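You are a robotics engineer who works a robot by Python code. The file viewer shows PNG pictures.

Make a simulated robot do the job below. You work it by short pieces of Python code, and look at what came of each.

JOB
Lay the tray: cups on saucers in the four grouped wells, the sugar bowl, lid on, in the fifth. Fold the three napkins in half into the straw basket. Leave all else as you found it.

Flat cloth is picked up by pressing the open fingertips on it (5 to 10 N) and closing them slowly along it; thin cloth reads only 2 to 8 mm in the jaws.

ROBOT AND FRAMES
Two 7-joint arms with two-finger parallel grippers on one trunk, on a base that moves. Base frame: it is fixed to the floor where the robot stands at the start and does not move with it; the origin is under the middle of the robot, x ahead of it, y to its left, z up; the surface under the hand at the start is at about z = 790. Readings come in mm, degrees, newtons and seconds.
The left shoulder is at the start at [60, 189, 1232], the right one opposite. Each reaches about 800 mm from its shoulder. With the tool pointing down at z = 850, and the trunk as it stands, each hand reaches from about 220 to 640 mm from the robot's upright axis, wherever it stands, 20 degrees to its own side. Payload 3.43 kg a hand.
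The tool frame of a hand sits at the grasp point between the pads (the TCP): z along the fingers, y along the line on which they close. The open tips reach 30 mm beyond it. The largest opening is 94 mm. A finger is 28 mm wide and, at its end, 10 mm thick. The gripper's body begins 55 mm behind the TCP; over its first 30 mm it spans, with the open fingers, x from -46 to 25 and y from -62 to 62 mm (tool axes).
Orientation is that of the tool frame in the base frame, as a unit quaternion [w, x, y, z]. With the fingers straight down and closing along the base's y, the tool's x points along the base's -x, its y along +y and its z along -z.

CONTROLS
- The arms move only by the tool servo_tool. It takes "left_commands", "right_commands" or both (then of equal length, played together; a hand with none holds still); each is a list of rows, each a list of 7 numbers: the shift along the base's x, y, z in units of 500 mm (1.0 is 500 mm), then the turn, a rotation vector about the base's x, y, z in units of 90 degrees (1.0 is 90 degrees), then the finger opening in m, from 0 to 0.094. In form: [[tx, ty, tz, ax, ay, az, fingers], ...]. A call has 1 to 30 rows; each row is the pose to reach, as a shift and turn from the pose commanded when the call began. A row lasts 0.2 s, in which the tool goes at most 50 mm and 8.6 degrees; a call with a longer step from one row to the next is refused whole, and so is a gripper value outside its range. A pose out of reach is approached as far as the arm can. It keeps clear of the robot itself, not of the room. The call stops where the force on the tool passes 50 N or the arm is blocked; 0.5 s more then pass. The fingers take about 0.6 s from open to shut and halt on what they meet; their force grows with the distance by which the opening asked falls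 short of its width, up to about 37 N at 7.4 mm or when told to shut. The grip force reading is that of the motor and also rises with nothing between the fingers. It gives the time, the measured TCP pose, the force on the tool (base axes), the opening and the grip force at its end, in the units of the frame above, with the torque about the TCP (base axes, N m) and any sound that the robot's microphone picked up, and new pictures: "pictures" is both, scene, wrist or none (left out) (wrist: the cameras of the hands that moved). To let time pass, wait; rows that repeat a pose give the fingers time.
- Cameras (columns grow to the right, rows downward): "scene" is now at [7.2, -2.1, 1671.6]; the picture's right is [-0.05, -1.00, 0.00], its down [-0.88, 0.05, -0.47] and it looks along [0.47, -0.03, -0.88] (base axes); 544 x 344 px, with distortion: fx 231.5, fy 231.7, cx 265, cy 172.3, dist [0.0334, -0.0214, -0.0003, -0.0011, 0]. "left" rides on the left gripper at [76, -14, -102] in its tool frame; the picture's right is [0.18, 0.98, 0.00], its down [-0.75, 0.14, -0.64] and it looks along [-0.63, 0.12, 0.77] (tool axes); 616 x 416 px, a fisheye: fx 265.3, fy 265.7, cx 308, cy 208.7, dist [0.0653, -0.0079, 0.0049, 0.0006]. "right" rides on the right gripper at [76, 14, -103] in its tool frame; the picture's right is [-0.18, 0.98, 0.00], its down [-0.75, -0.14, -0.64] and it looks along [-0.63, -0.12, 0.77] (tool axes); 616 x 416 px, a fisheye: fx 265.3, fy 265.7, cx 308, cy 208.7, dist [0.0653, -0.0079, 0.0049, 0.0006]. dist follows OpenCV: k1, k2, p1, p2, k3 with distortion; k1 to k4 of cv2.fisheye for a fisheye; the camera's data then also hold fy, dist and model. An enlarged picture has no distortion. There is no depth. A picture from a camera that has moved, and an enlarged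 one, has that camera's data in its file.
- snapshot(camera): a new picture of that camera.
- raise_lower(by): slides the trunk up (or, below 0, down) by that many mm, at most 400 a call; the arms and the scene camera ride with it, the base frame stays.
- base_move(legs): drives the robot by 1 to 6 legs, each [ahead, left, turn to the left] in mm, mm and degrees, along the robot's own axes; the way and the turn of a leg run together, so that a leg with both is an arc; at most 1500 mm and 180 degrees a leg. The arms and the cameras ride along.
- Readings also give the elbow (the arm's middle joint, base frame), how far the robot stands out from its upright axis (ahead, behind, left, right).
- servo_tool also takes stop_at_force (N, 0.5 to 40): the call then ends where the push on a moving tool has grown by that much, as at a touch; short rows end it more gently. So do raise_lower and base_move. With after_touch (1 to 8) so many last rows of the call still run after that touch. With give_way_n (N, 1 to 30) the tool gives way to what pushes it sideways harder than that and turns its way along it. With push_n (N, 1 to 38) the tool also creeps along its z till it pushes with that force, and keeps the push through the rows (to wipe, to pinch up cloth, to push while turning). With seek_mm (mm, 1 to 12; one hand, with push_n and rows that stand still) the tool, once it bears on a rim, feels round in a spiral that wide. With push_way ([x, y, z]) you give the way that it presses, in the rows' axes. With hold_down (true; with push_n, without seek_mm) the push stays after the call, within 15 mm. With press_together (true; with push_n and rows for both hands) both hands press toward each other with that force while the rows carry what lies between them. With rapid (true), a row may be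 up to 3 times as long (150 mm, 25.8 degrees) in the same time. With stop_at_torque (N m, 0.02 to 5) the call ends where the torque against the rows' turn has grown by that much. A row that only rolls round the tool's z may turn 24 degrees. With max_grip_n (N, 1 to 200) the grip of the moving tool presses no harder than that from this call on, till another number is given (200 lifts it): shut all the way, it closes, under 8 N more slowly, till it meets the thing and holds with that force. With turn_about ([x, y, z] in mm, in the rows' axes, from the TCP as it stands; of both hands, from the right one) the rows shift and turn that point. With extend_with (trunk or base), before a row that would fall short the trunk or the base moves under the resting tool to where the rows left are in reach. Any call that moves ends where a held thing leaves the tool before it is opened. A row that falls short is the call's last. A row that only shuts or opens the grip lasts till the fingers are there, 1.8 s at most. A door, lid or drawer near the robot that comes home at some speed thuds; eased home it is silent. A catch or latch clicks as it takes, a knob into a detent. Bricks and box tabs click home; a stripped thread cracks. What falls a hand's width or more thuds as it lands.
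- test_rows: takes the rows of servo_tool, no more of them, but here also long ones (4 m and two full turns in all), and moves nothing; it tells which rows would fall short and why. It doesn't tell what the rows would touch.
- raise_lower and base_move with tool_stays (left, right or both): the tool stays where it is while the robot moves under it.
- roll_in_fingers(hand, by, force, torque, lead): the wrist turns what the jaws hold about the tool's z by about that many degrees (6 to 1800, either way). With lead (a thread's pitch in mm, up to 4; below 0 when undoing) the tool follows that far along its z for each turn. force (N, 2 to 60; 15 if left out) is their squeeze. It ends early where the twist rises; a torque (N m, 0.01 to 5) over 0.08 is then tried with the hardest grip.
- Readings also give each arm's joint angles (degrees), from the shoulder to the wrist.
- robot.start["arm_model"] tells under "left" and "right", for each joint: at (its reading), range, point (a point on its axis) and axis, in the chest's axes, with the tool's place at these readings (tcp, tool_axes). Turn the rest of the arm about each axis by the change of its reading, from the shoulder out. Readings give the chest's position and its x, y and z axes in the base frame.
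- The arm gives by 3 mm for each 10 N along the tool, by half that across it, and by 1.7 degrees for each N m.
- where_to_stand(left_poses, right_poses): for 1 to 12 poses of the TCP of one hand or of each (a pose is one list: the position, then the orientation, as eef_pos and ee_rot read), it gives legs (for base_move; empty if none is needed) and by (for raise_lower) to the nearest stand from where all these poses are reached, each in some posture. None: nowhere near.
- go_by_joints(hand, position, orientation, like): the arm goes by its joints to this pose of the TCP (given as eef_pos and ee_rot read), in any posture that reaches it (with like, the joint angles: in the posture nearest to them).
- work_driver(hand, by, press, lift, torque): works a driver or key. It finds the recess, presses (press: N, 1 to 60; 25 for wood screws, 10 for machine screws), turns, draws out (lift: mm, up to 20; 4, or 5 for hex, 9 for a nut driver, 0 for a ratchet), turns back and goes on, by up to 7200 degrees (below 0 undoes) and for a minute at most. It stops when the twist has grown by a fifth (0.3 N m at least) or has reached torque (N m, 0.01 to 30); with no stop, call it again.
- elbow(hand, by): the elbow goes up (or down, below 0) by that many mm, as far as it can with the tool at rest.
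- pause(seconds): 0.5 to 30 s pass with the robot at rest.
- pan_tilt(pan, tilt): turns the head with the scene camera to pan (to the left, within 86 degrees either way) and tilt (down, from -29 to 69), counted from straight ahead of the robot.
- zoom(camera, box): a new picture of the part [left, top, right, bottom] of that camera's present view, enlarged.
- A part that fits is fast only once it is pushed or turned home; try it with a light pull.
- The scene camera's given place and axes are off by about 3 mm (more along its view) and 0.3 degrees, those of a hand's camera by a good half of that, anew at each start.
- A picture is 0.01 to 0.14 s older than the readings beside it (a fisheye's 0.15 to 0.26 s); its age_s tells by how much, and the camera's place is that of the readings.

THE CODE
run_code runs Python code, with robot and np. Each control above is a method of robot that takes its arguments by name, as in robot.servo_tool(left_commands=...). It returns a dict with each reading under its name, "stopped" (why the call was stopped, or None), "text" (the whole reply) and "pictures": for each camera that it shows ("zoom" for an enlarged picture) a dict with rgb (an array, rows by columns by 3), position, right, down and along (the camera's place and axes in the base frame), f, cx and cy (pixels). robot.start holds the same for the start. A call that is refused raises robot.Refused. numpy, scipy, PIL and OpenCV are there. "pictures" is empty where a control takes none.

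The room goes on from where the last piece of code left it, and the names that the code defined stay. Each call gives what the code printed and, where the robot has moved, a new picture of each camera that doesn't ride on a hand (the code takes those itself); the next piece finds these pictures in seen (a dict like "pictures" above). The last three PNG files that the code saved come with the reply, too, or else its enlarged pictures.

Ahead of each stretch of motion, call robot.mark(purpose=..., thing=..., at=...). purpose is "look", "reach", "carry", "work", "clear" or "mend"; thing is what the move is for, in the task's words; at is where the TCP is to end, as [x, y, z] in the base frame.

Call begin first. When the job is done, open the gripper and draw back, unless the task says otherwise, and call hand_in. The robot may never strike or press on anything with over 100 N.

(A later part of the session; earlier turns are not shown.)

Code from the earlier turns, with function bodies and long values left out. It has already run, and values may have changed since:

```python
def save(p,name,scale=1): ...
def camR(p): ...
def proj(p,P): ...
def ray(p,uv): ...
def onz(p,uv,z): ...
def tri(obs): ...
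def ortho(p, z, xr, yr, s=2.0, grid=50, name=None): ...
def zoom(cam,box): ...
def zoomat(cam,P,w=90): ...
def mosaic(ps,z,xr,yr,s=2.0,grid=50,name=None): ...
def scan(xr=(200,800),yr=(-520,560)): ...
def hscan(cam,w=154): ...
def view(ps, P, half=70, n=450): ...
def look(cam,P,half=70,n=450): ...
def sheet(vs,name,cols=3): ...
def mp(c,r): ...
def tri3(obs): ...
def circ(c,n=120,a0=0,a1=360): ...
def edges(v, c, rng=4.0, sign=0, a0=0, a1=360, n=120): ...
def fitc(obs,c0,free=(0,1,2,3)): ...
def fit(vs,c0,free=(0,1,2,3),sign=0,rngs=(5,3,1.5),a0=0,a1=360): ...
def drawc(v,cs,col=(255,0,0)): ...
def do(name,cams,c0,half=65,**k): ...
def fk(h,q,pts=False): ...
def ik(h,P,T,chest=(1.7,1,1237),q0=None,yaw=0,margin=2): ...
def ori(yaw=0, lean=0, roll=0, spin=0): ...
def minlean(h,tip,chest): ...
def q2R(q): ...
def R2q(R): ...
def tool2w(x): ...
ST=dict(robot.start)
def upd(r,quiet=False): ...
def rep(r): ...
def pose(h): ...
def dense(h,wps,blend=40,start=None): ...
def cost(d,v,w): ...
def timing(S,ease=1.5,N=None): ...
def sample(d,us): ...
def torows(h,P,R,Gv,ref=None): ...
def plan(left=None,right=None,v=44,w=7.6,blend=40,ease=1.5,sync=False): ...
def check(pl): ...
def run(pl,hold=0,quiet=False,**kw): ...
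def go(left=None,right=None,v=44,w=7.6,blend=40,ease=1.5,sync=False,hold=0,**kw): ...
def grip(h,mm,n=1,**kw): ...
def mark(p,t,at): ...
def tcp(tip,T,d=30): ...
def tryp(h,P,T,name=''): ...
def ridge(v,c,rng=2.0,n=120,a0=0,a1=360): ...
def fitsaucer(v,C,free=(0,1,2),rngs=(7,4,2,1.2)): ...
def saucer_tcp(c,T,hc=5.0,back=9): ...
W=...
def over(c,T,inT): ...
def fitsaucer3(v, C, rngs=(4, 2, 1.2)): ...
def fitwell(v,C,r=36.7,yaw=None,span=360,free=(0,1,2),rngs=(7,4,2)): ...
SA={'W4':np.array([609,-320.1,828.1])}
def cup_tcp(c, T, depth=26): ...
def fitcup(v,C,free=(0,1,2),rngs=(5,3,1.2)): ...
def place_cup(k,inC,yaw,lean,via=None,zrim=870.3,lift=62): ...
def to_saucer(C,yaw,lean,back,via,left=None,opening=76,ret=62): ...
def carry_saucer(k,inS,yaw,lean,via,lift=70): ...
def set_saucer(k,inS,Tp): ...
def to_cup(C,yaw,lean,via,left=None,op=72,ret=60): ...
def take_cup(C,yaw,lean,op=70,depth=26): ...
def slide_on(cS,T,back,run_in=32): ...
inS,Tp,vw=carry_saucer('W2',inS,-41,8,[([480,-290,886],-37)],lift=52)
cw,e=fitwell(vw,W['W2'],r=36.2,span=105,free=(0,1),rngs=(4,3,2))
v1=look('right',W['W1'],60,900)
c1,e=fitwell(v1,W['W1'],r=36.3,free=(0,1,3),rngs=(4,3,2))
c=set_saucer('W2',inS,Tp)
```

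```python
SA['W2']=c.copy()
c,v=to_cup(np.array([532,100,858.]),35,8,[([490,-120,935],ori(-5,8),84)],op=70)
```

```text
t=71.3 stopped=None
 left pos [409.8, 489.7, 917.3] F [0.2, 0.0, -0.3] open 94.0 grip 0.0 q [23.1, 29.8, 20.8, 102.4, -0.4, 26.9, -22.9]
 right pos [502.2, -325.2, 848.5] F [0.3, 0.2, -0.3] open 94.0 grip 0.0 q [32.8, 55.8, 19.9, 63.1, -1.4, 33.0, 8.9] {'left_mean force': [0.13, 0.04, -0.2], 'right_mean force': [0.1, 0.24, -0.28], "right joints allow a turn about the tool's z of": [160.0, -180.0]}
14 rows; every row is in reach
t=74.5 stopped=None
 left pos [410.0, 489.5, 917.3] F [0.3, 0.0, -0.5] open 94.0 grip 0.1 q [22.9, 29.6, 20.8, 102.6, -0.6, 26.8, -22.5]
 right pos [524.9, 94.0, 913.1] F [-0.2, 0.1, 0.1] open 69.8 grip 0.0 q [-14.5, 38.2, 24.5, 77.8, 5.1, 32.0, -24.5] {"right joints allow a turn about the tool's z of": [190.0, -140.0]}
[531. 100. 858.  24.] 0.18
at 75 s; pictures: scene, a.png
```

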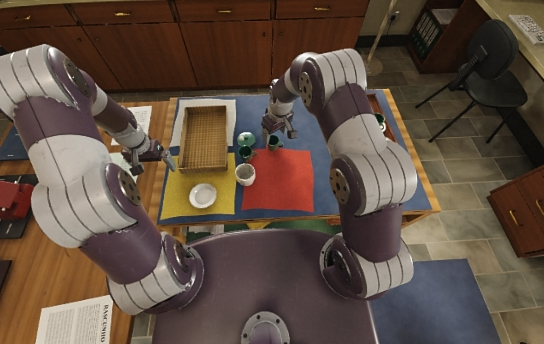

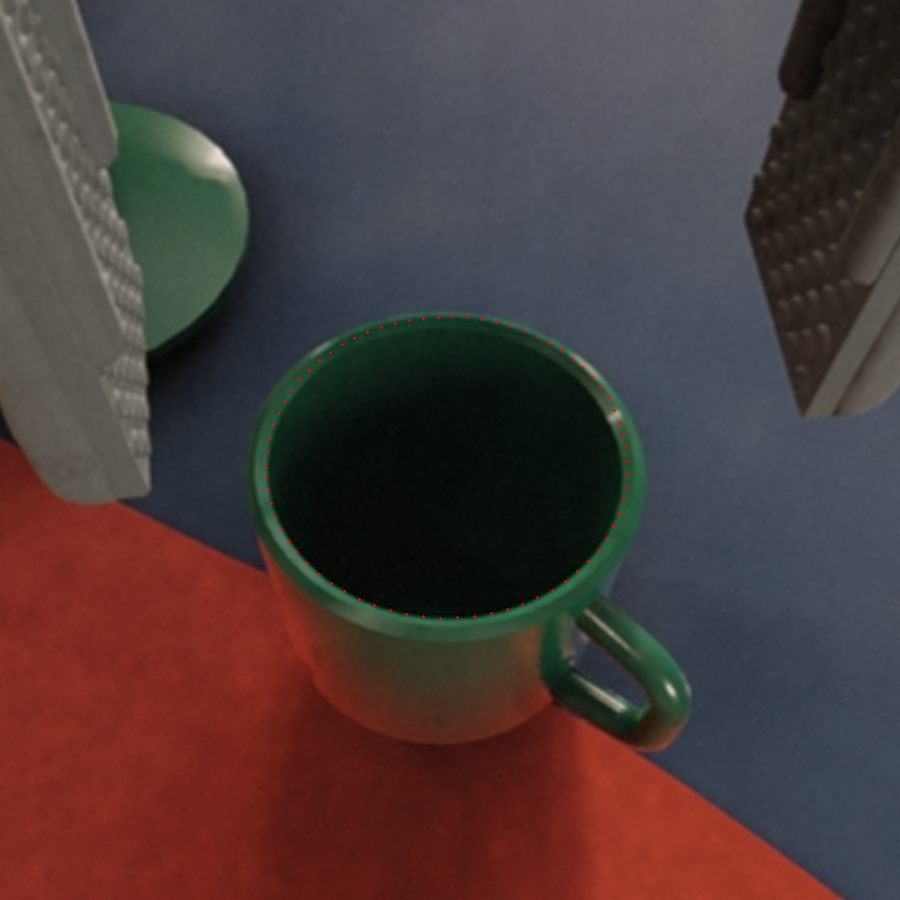

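```python
inC=take_cup(np.array([531,100,857.5]),35,8)
v=place_cup('W2',inC,-15,8,lift=50,zrim=869.5)
print(fitsaucer(v,SA['W2'],free=(0,1,2),rngs=(3,2,1.2)))
```

```text
t=77.4 stopped=None
 left pos [409.7, 489.8, 917.3] F [0.4, 0.1, -0.2] open 94.0 grip 0.0 q [22.9, 29.6, 20.8, 102.5, -0.6, 26.8, -22.6]
 right pos [529.2, 99.4, 860.1] F [0.2, 0.2, -0.1] open 53.3 grip 12.5 q [-14.9, 45.9, 25.6, 73.1, 6.4, 28.0, -25.7] {'left_mean force': [0.26, 0.03, -0.32], 'right_mean force': [0.18, -0.07, 0.22], "right joints allow a turn about the tool's z of": [190.0, -140.0]}
[529.7  99.7 860.7  24. ] 0.26 [-0.7 -0.  -0.5]
15 rows; every row is in reach
t=82.2 stopped=stopped in row 5 (right hand): the force on the tool changed by as much as was asked; the commanded pose now lies on the row's line, as far along as the tool got
 left pos [410.0, 489.6, 917.2] F [0.2, 0.1, -0.2] open 94.0 grip 0.0 q [23.1, 29.8, 20.8, 102.4, -0.4, 26.9, -22.9]
 right pos [505.9, -328.9, 870.3] F [0.5, 0.1, 0.0] open 53.3 grip 12.2 q [34.4, 54.1, 19.5, 61.8, 5.1, 37.2, -23.2] {"right joints allow a turn about the tool's z of": [190.0, -150.0], 'stopped in row 5 (right hand)': "the force on the tool changed by as much as was asked; the commanded pose now lies on the row's line, as far along as the tool got"}
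cup [ 504.9 -326.9  872.2   24. ] 0.33
(array([ 506.2, -328.4,  828.5,   44.9]), 0.09, 67)
at 82 s; pictures: scene, b.png, a.png
```

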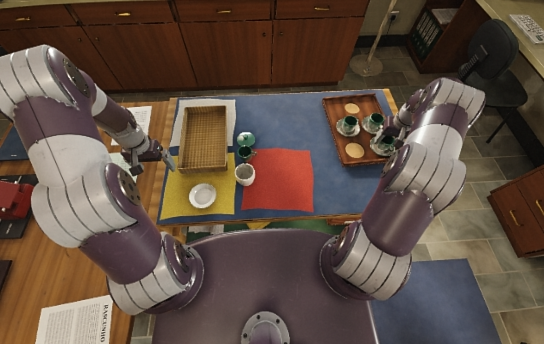

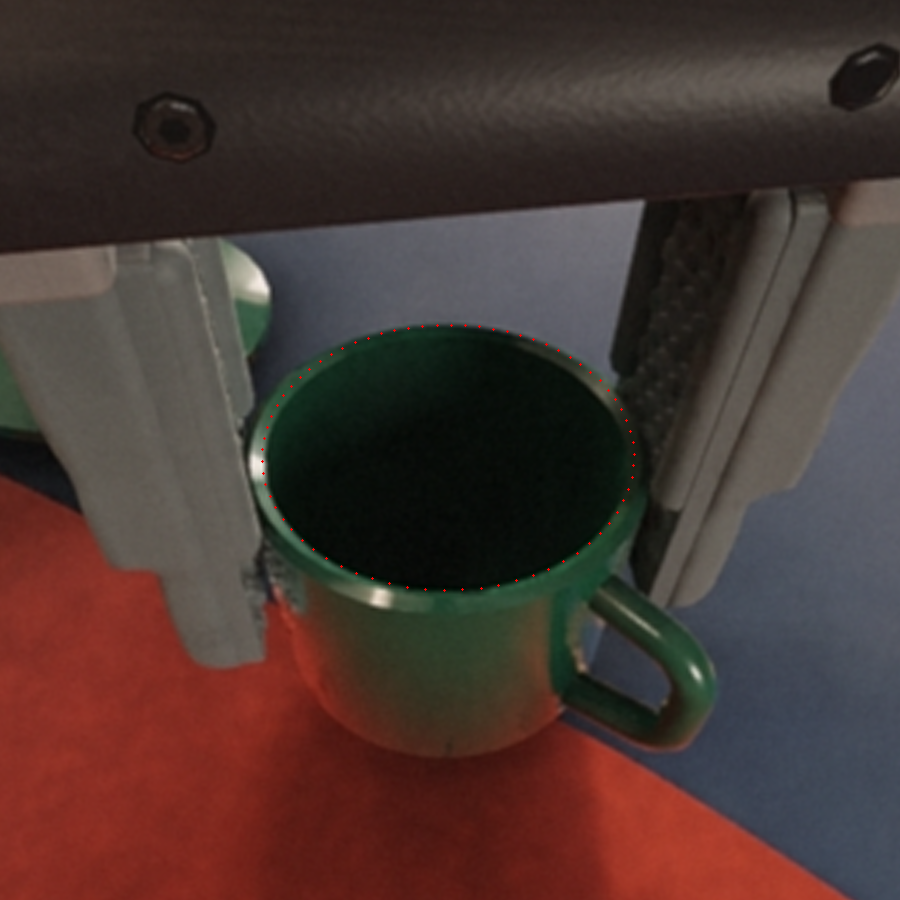

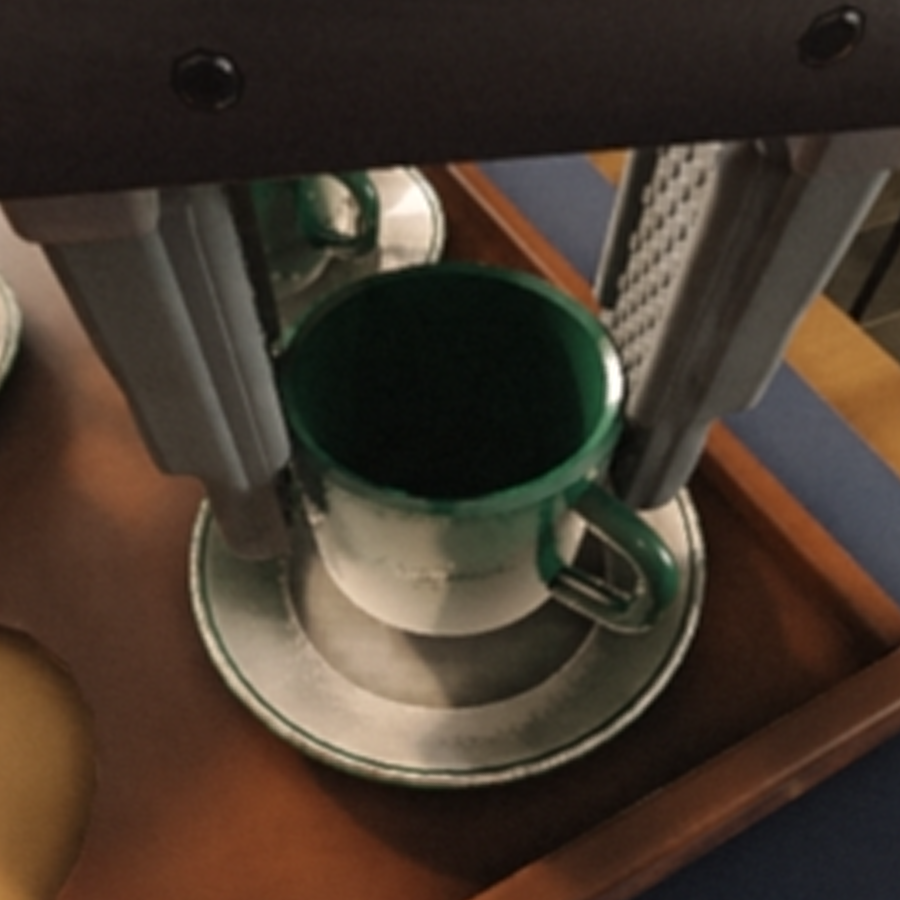

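```python
cS,T=to_saucer(np.array([335,353,823.]),45,14,10,[([370,40,955],ori(12,10),86)],left=[([350,640,965],ori(15,0))])
save(robot.snapshot(camera='right')['pictures']['right'],'R.png',1.5)
```

```text
t=82.8 stopped=None
 left pos [409.8, 489.7, 917.3] F [0.2, 0.0, -0.1] open 94.0 grip 0.1 q [23.1, 29.8, 20.8, 102.4, -0.4, 26.9, -22.9]
 right pos [505.5, -328.7, 870.3] F [0.4, 0.4, -0.2] open 76.3 grip 0.0 q [34.4, 54.0, 19.6, 61.9, 4.9, 37.1, -23.1] {'left_mean force': [0.2, 0.04, -0.15], 'right_mean force': [0.32, 0.24, -0.09], "right joints allow a turn about the tool's z of": [190.0, -150.0]}
20 rows; every row is in reach
t=88.0 stopped=None
 left pos [349.6, 639.4, 964.2] F [0.0, -0.3, 0.5] open 94.0 grip 0.0 q [45.7, 29.6, 15.8, 96.0, -0.4, 38.3, -30.1]
 right pos [307.8, 325.5, 869.5] F [0.1, -0.1, -0.5] open 94.0 grip 0.1 q [-56.9, 30.0, 38.8, 85.9, -14.6, 11.5, 26.1] {"left joints allow a turn about the tool's z of": [140.0, -200.0], "right joints allow a turn about the tool's z of": [150.0, -210.0]}
[332.3 354.8 821.9  44.9] 0.09 63
at 88 s; pictures: scene, a.png, R.png
```

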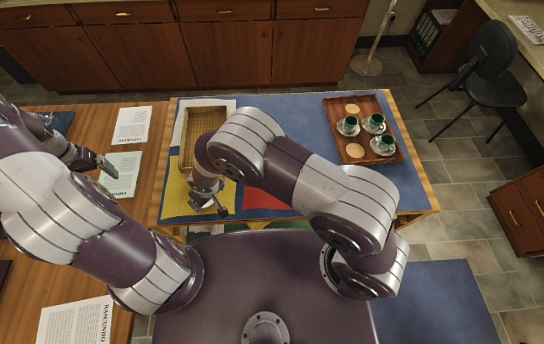

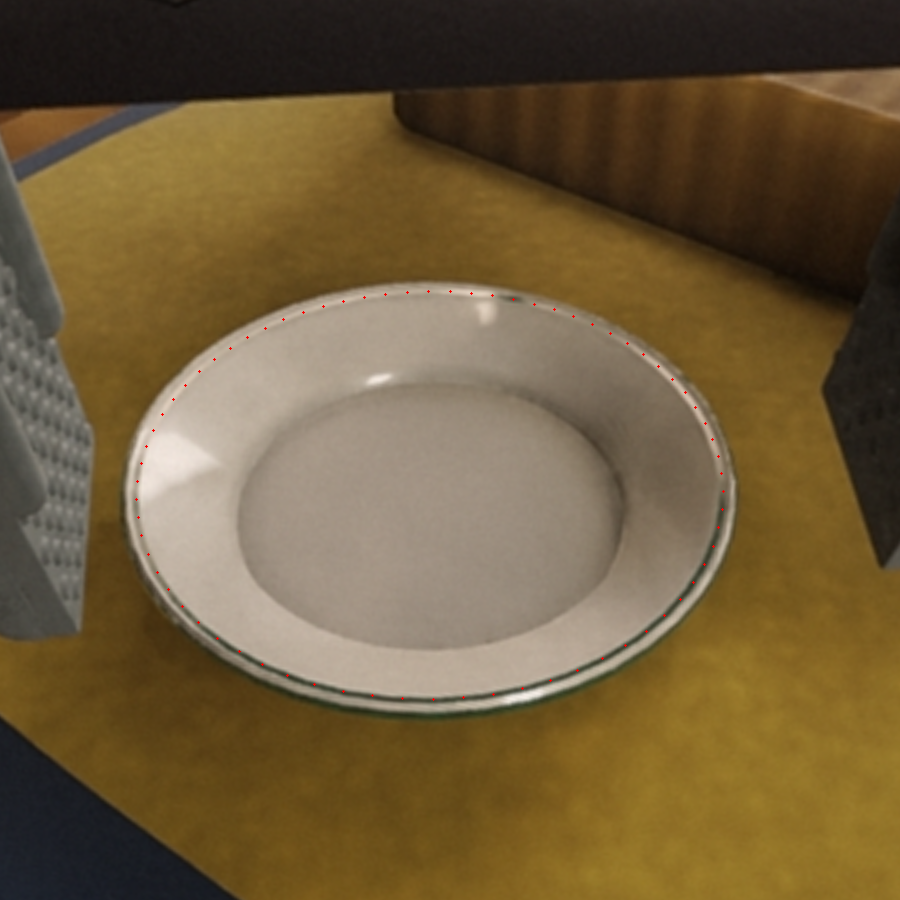

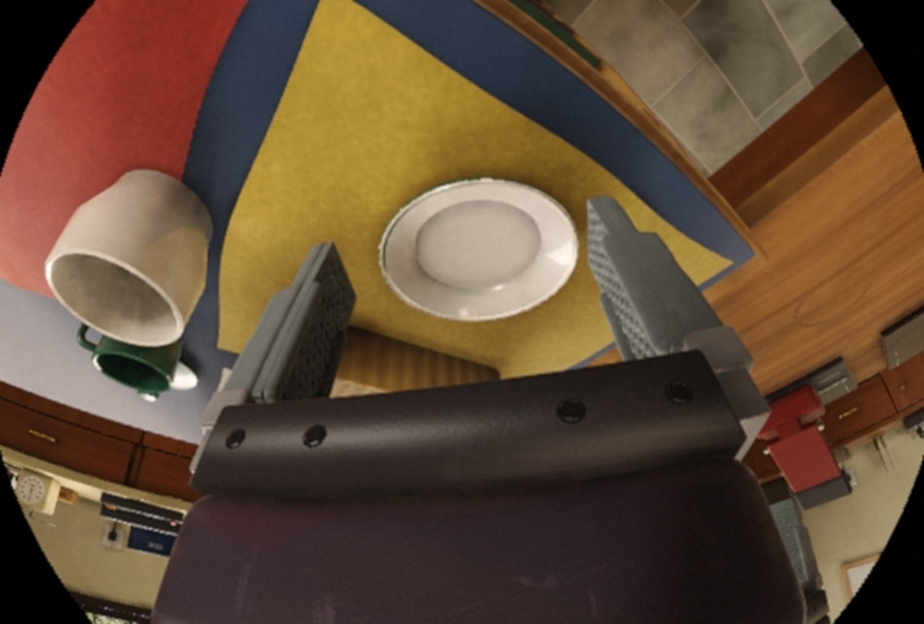

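```python
vb=look('right',[398,205,838],60,900); save(vb,'a.png')
vk=look('right',[433,360,815],60,900); save(vk,'c.png')
c,inS=slide_on(cS,T,10,33)
```

```text
t=90.8 stopped=None
 left pos [349.7, 639.3, 964.4] F [-0.1, 0.0, 0.4] open 94.0 grip 0.0 q [45.6, 29.5, 15.8, 96.1, -0.4, 38.3, -30.1]
 right pos [330.4, 353.4, 842.4] F [0.0, 0.1, 0.0] open 94.0 grip 0.0 q [-56.4, 40.6, 34.3, 77.1, -10.3, 14.4, 20.8] {"right joints allow a turn about the tool's z of": [150.0, -190.0]}
[333.2 355.9 822.5  44.9] 0.09 73 in tool [ 1.1 -0.2 20.2]
at 91 s; pictures: scene, a.png, c.png, b.png
```

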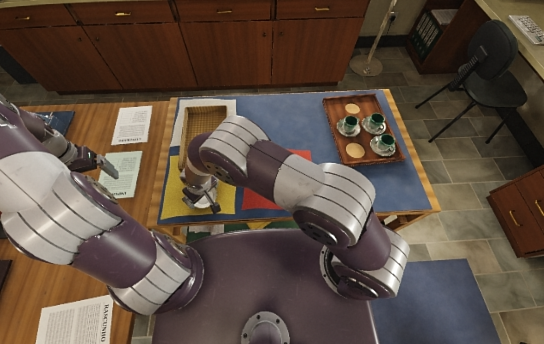

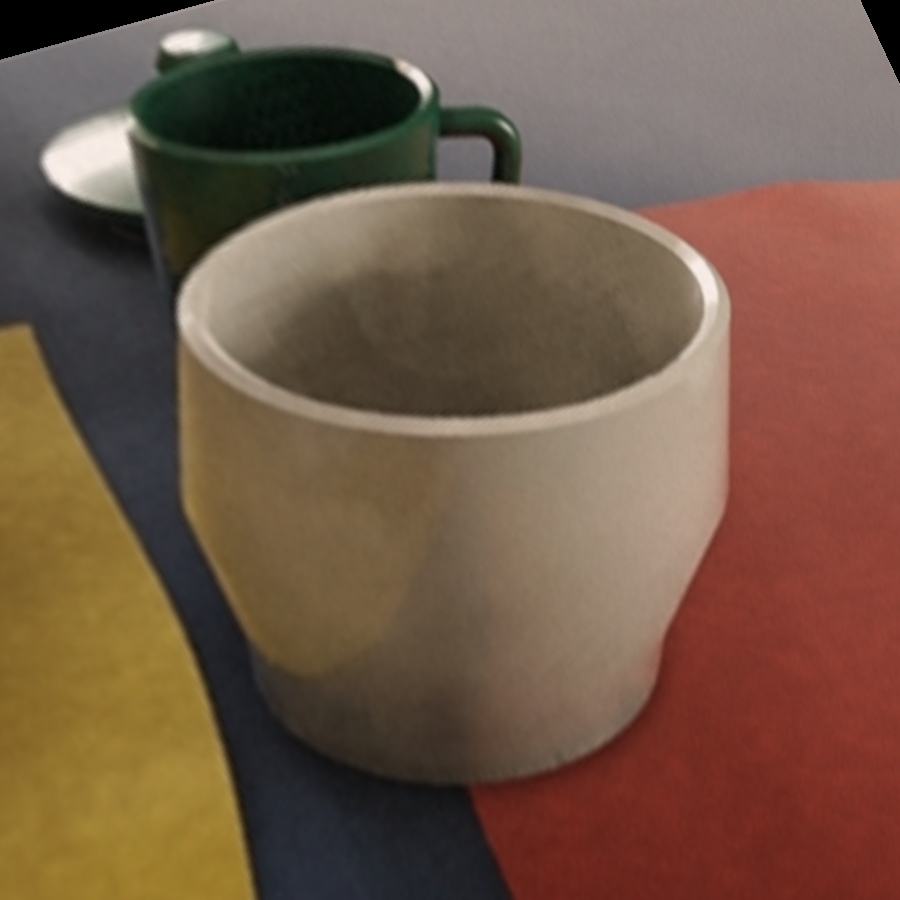

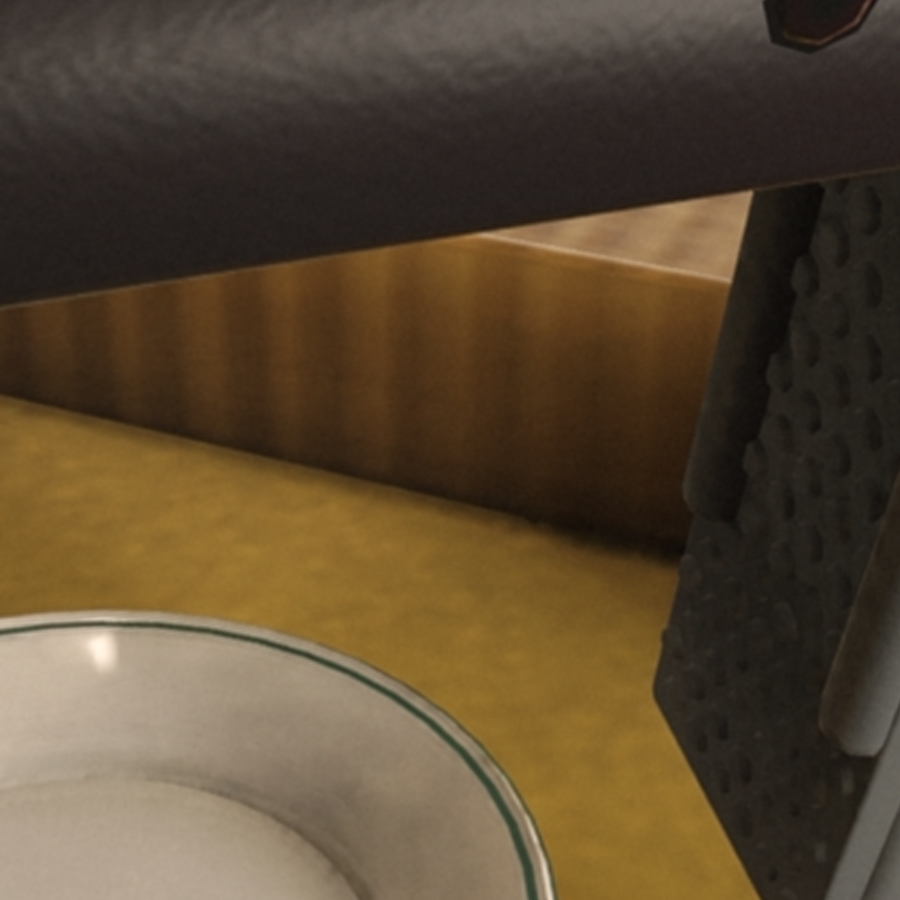

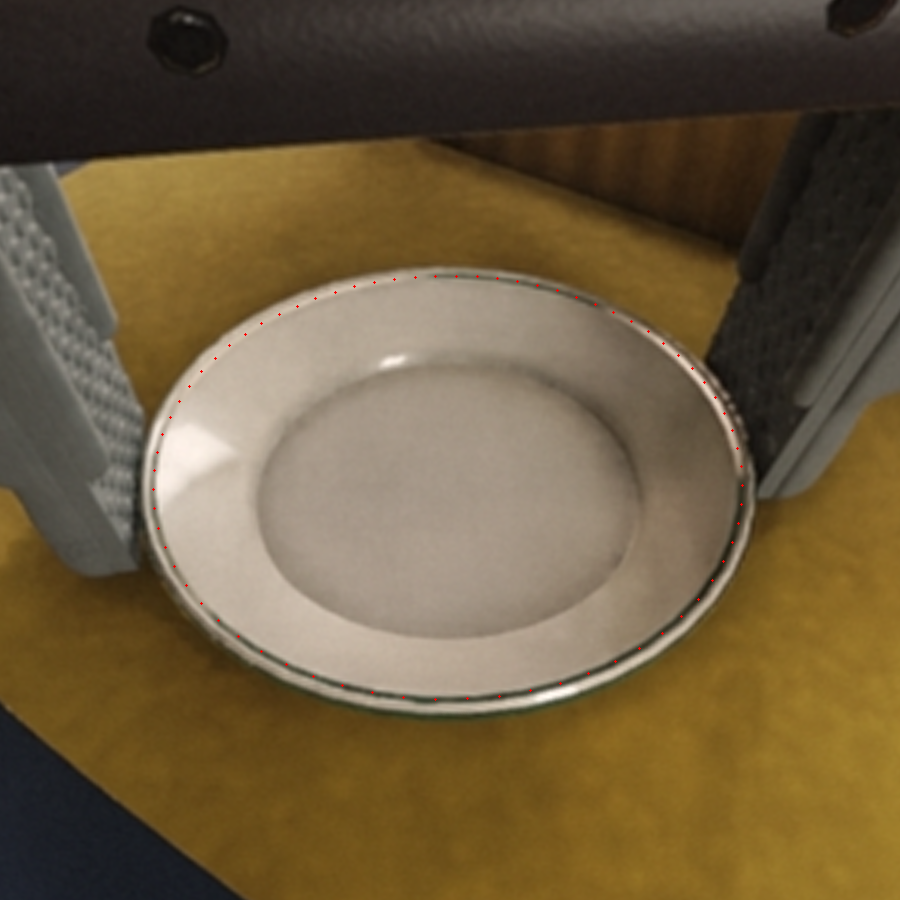

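```python
inS,Tp,vw=carry_saucer('W1',inS,-41,14,[([360,120,912],16),([478,-190,890],-36)],lift=82)
cw,e=fitwell(vw,W['W1'],r=36.2,span=125,free=(0,1),rngs=(4,3,2)); print(cw,e)
v2=look('right',SA['W3'],70,900); print(fitsaucer(v2,SA['W3'],rngs=(4,2,1.2)))
save(drawc(vw,[cw]),'b.png')
```

```text
t=91.4 stopped=None
 left pos [349.6, 639.2, 964.5] F [-0.1, 0.0, 0.6] open 94.0 grip 0.1 q [45.6, 29.5, 15.8, 96.1, -0.4, 38.3, -30.1]
 right pos [330.0, 353.4, 842.2] F [0.1, -0.2, 1.1] open 92.2 grip 13.9 q [-56.4, 40.6, 34.3, 77.1, -10.3, 14.5, 20.8] {'left_mean force': [-0.12, -0.04, 0.43], 'right_mean force': [0.14, 0.0, 0.55], "right joints allow a turn about the tool's z of": [150.0, -190.0]}
20 rows; every row is in reach
t=95.9 stopped=None
 left pos [349.5, 639.3, 964.4] F [-0.3, 0.0, 0.3] open 94.0 grip 0.0 q [45.9, 29.8, 15.8, 95.8, -0.2, 38.4, -30.5]
 right pos [496.4, -222.6, 900.2] F [0.0, 0.6, -0.4] open 92.2 grip 13.4 q [21.2, 33.0, 33.1, 79.6, -12.4, 21.4, 30.7] {"right joints allow a turn about the tool's z of": [140.0, -200.0]}
[ 498.6 -224.7  879.4] [-0.6  0.4] 0.04 in tool [ 2.1 -0.1 20.9]
(array([ 500.3, -226.2,  817. ,   36.9]), 0.15)
(array([ 499.4, -225.2,  819. ,   36.4]), 0.14)
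(array([ 498.6, -224.3,  821. ,   36. ]), 0.15)
[ 499.  -224.8  819.9   36.2] 0.12
[ 499.1 -224.8  819.6   36.2] 0.13
(array([ 602.8, -217.3,  829.6,   44.9]), 0.02, 41)
at 96 s; pictures: scene, a.png, b.png
```

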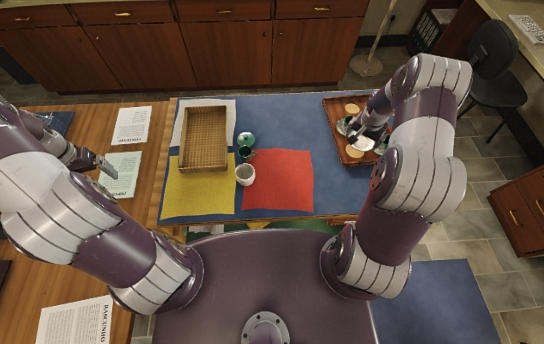

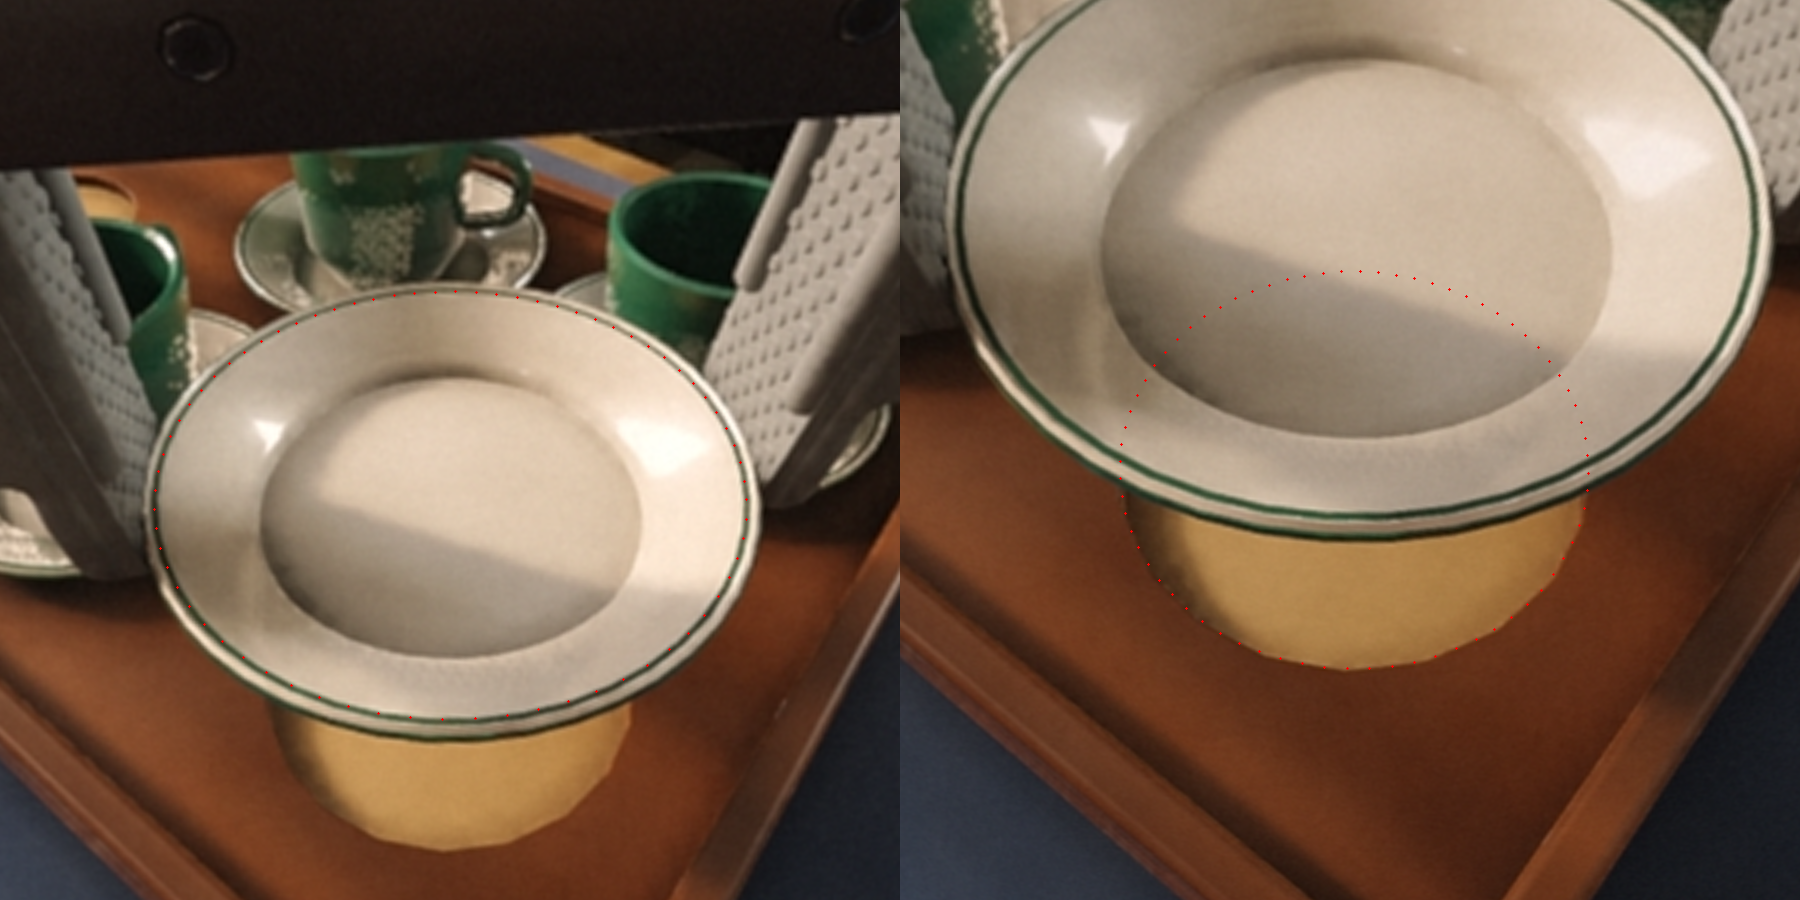

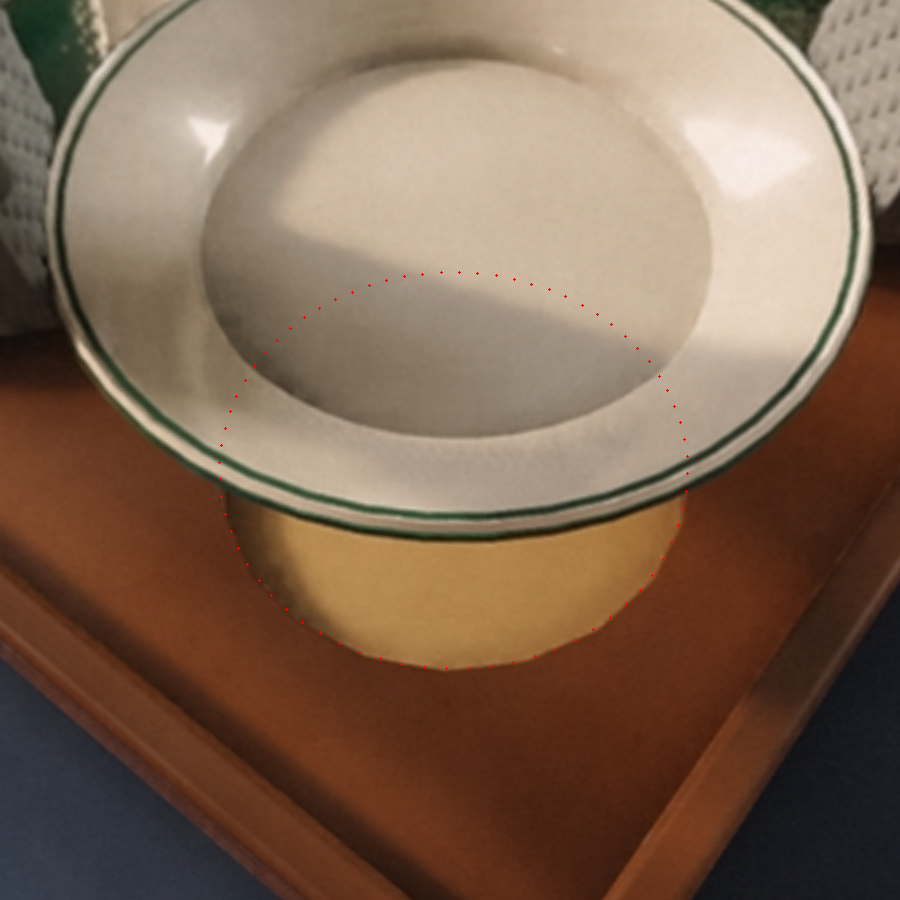

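```python
W['W1']=np.array([499,-224.7,819.8])
c=set_saucer('W1',inS,Tp)
vl=look('scene',[556,190,822],60,900); save(vl,'b.png')
```

```text
t=99.2 stopped=stopped in row 7 (right hand): the force on the tool changed by as much as was asked; the commanded pose now lies on the row's line, as far along as the tool got
 left pos [349.6, 639.2, 964.4] F [-0.4, 0.1, 0.3] open 94.0 grip 0.0 q [45.9, 29.8, 15.8, 95.9, -0.3, 38.4, -30.4]
 right pos [496.9, -222.0, 848.9] F [0.1, -0.4, 0.5] open 92.2 grip 13.6 q [21.1, 39.7, 35.6, 75.4, -16.1, 16.6, 34.7] {"right joints allow a turn about the tool's z of": [140.0, -210.0], 'stopped in row 7 (right hand)': "the force on the tool changed by as much as was asked; the commanded pose now lies on the row's line, as far along as the tool got"}
[ 499.  -224.3  827.9] [-0.3  0.1] 0.06 in tool [ 2.2 -0.4 21.1]
at 99 s; pictures: scene, a.png, b.png
```

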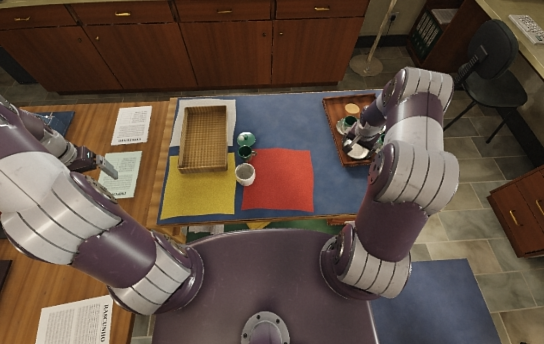

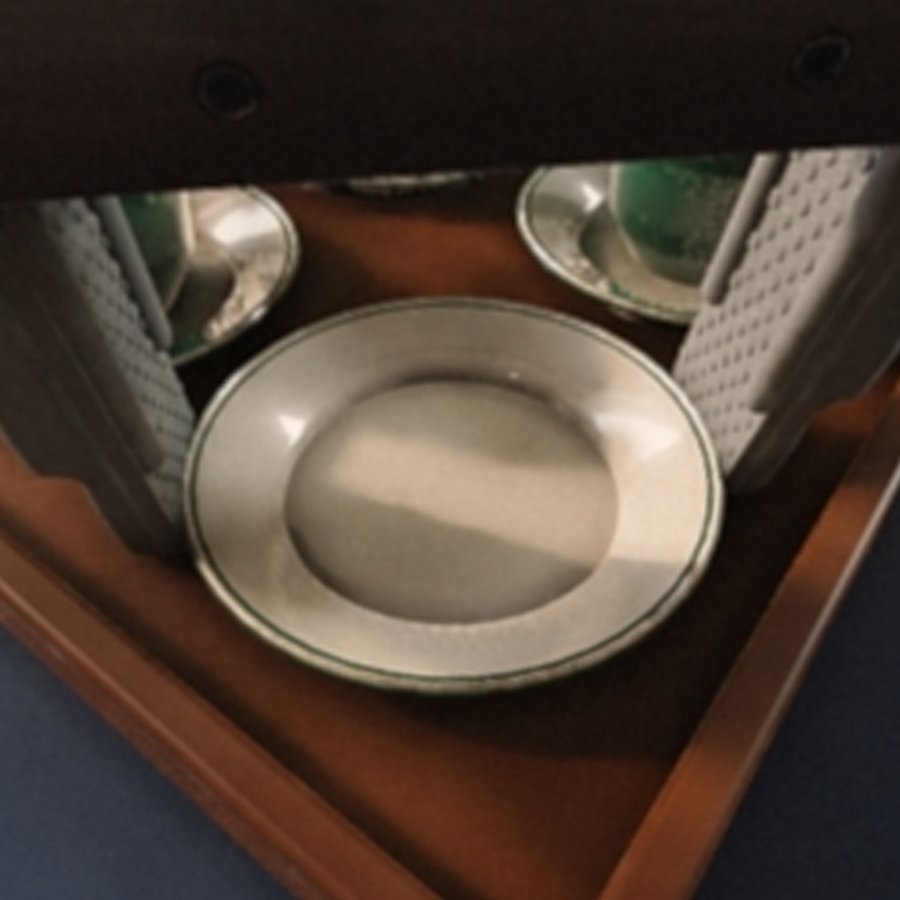

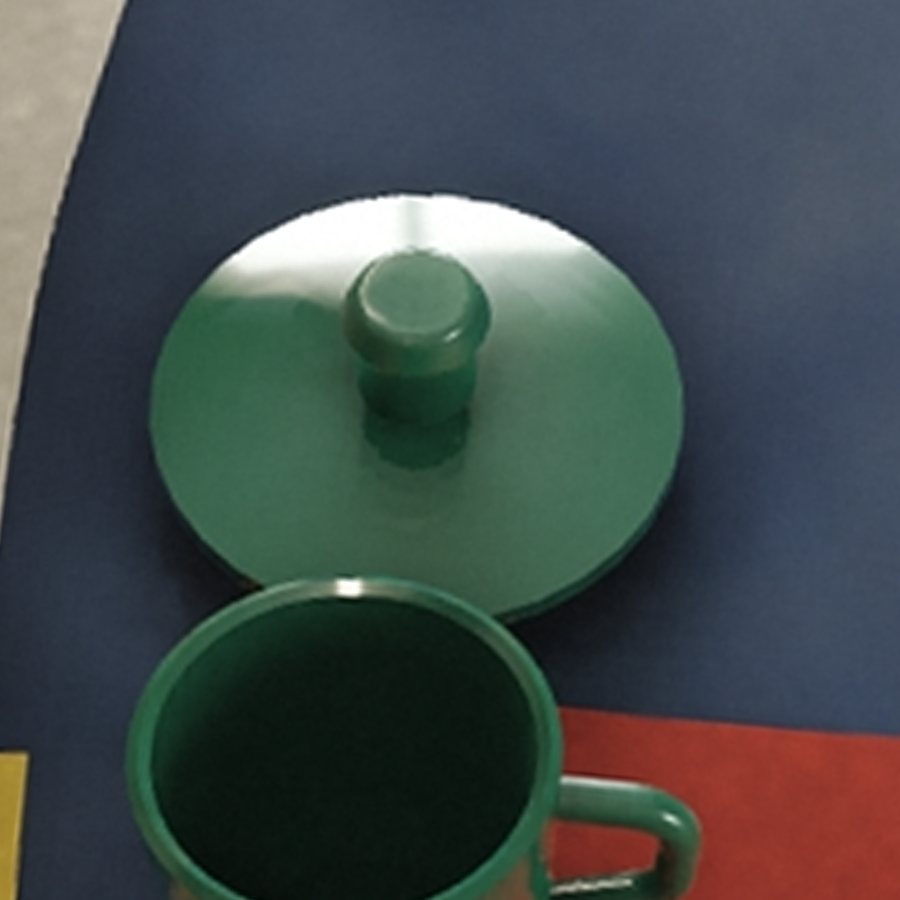

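```python
SA['W1']=c.copy()
c,v=to_cup(np.array([485,206,858.]),46,4,[([470,0,940],ori(2,8),82)],op=68)
vl=look('right',[562,196,822],60,900); save(vl,'b.png')
vb2=look('right',[398,205,866],60,900); save(vb2,'c.png')
```

```text
t=99.8 stopped=None
 left pos [349.6, 639.2, 964.4] F [-0.2, -0.1, 0.4] open 94.0 grip 0.1 q [45.9, 29.7, 15.8, 95.9, -0.2, 38.4, -30.4]
 right pos [497.4, -221.9, 848.8] F [-0.2, -0.2, 0.1] open 94.0 grip 0.1 q [21.0, 39.8, 35.5, 75.2, -16.2, 16.8, 34.8] {'left_mean force': [-0.3, -0.06, 0.25], 'right_mean force': [-0.21, -0.36, 0.57], "right joints allow a turn about the tool's z of": [140.0, -210.0]}
16 rows; every row is in reach
t=103.4 stopped=None
 left pos [349.6, 639.0, 964.6] F [-0.1, 0.0, 0.2] open 94.0 grip 0.0 q [45.7, 29.5, 15.8, 96.1, -0.3, 38.3, -30.2]
 right pos [481.7, 202.2, 914.0] F [0.0, -0.7, -0.2] open 68.0 grip 0.1 q [-28.8, 39.9, 24.7, 72.9, 2.3, 38.6, -19.0] {"right joints allow a turn about the tool's z of": [190.0, -150.0]}
[483.6 203.7 861.7  24. ] 0.23
at 103 s; pictures: scene, a.png, b.png, c.png
```

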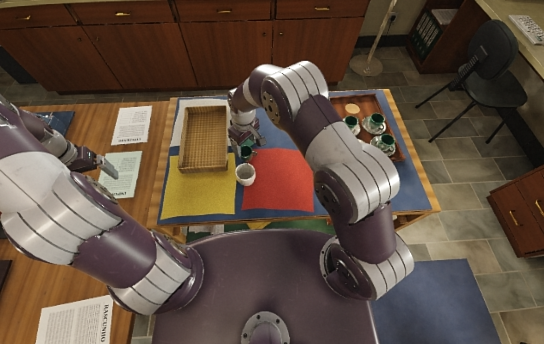

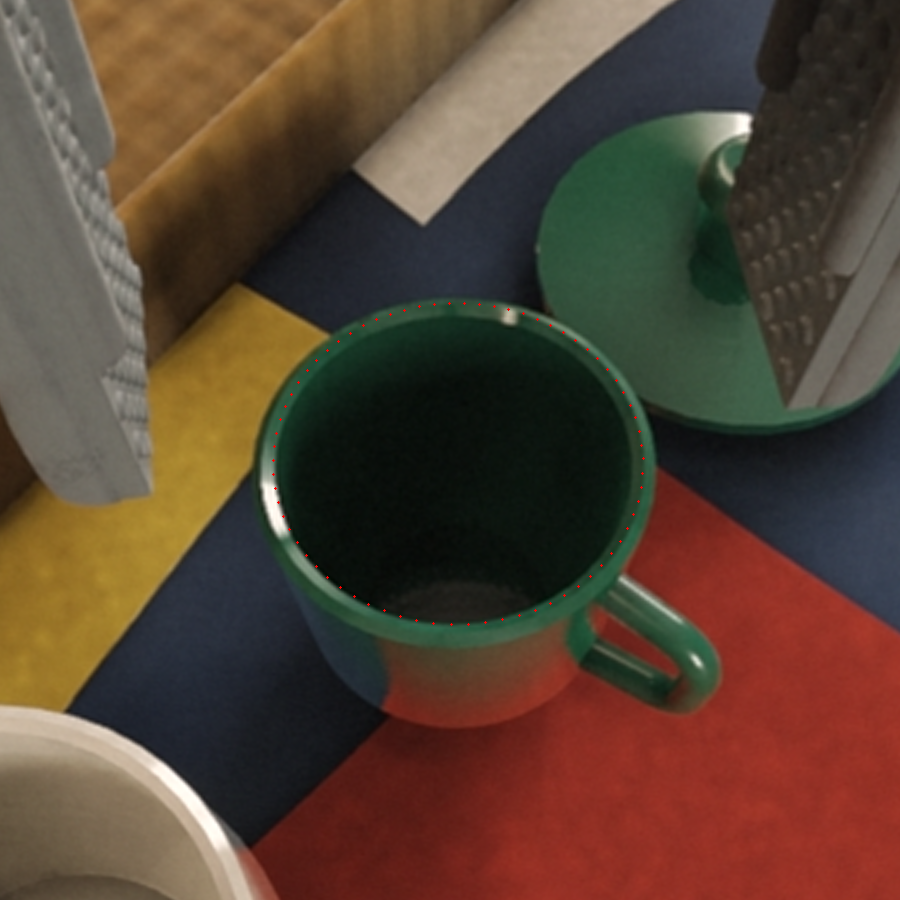

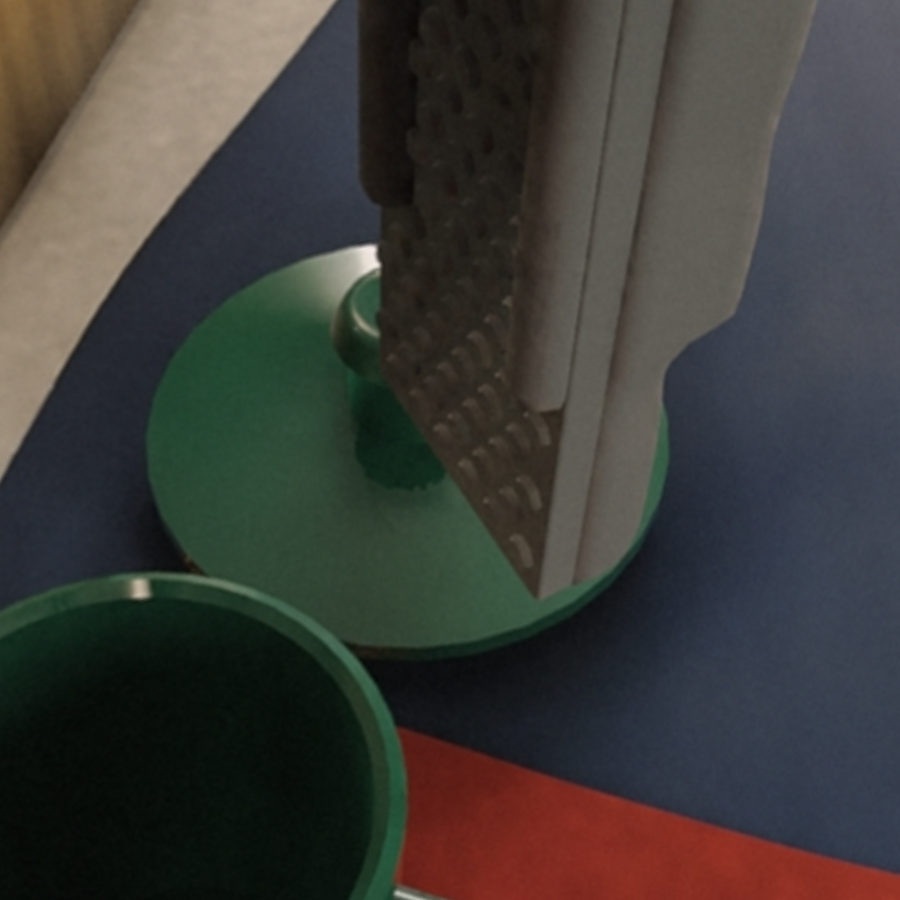

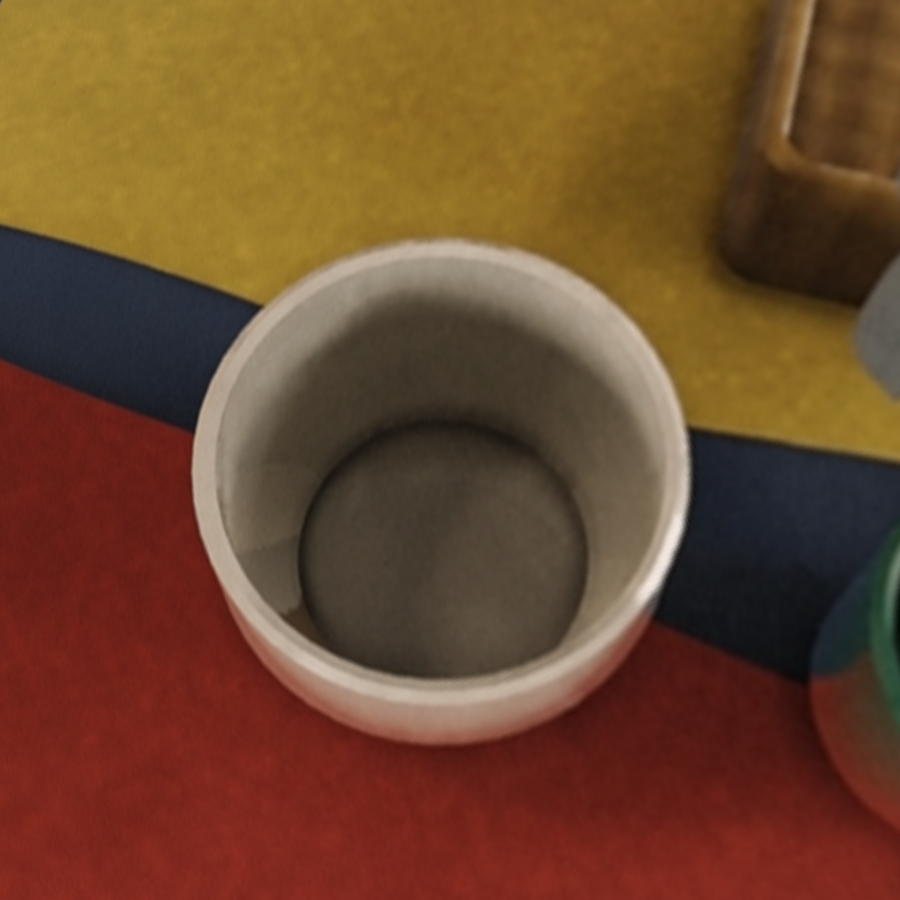

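```python
def take_cup(C,yaw,lean,op=70,depth=26):
    T=ori(yaw,lean); Pg=cup_tcp(C,T,depth); mark('reach','cup',Pg)
    r=go(right=[(Pg-30*T[:,2],T,op),(Pg,T,op)],v=18,blend=10,ease=1,quiet=True)
    r=grip('right',0,max_grip_n=15)
    P,T_=pose('right')
    v=look('right',C[:3],60,900); c,e=fitcup(v,C,free=(0,1),rngs=(3,2,1.2)); print(c,e); save(drawc(v,[c]),'b.png')
    assert 50<ST['right_opening']<56 and np.linalg.norm(c[:3]-C[:3])<4
    inC=T_.T@(C[:3]-P); inC[1]=0; print(inC.round(1)); return inC
inC=take_cup(np.array([485.5,205.5,858.]),48,4,op=68,depth=24)
v=place_cup('W1',inC,-15,4,lift=62,zrim=869.5)
print(fitsaucer(v,SA['W1'],free=(0,1,2),rngs=(3,2,1.2)))
```

```text
t=106.2 stopped=None
 left pos [349.6, 639.3, 964.5] F [-0.2, -0.1, 0.6] open 94.0 grip 0.0 q [45.8, 29.5, 15.8, 96.1, -0.3, 38.3, -30.2]
 right pos [484.8, 204.6, 863.1] F [0.2, -0.4, 0.1] open 52.9 grip 13.7 q [-28.8, 47.0, 25.7, 68.9, 3.1, 34.6, -21.4] {'left_mean force': [-0.24, -0.11, 0.53], 'right_mean force': [0.09, -0.38, -0.08], "right joints allow a turn about the tool's z of": [190.0, -150.0]}
[484.3 204.1 858.   24. ] 0.17
[-0.8  0.   5.2]
15 rows; every row is in reach
t=111.2 stopped=stopped in row 5 (right hand): the force on the tool changed by as much as was asked; the commanded pose now lies on the row's line, as far along as the tool got
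 left pos [349.7, 639.1, 964.4] F [-0.5, 0.1, 0.4] open 94.0 grip 0.0 q [45.9, 29.8, 15.8, 95.8, -0.3, 38.4, -30.4]
 right pos [497.6, -224.3, 874.0] F [-0.2, 0.3, 0.2] open 52.9 grip 13.3 q [23.6, 43.2, 27.3, 72.4, 1.3, 32.9, -9.7] {"right joints allow a turn about the tool's z of": [180.0, -160.0], 'stopped in row 5 (right hand)': "the force on the tool changed by as much as was asked; the commanded pose now lies on the row's line, as far along as the tool got"}
cup [ 496.5 -222.8  871.6   24. ] 0.24
(array([ 499.6, -223.4,  828.3,   44.9]), 0.1, 58)
at 111 s; pictures: scene, b.png, a.png
```

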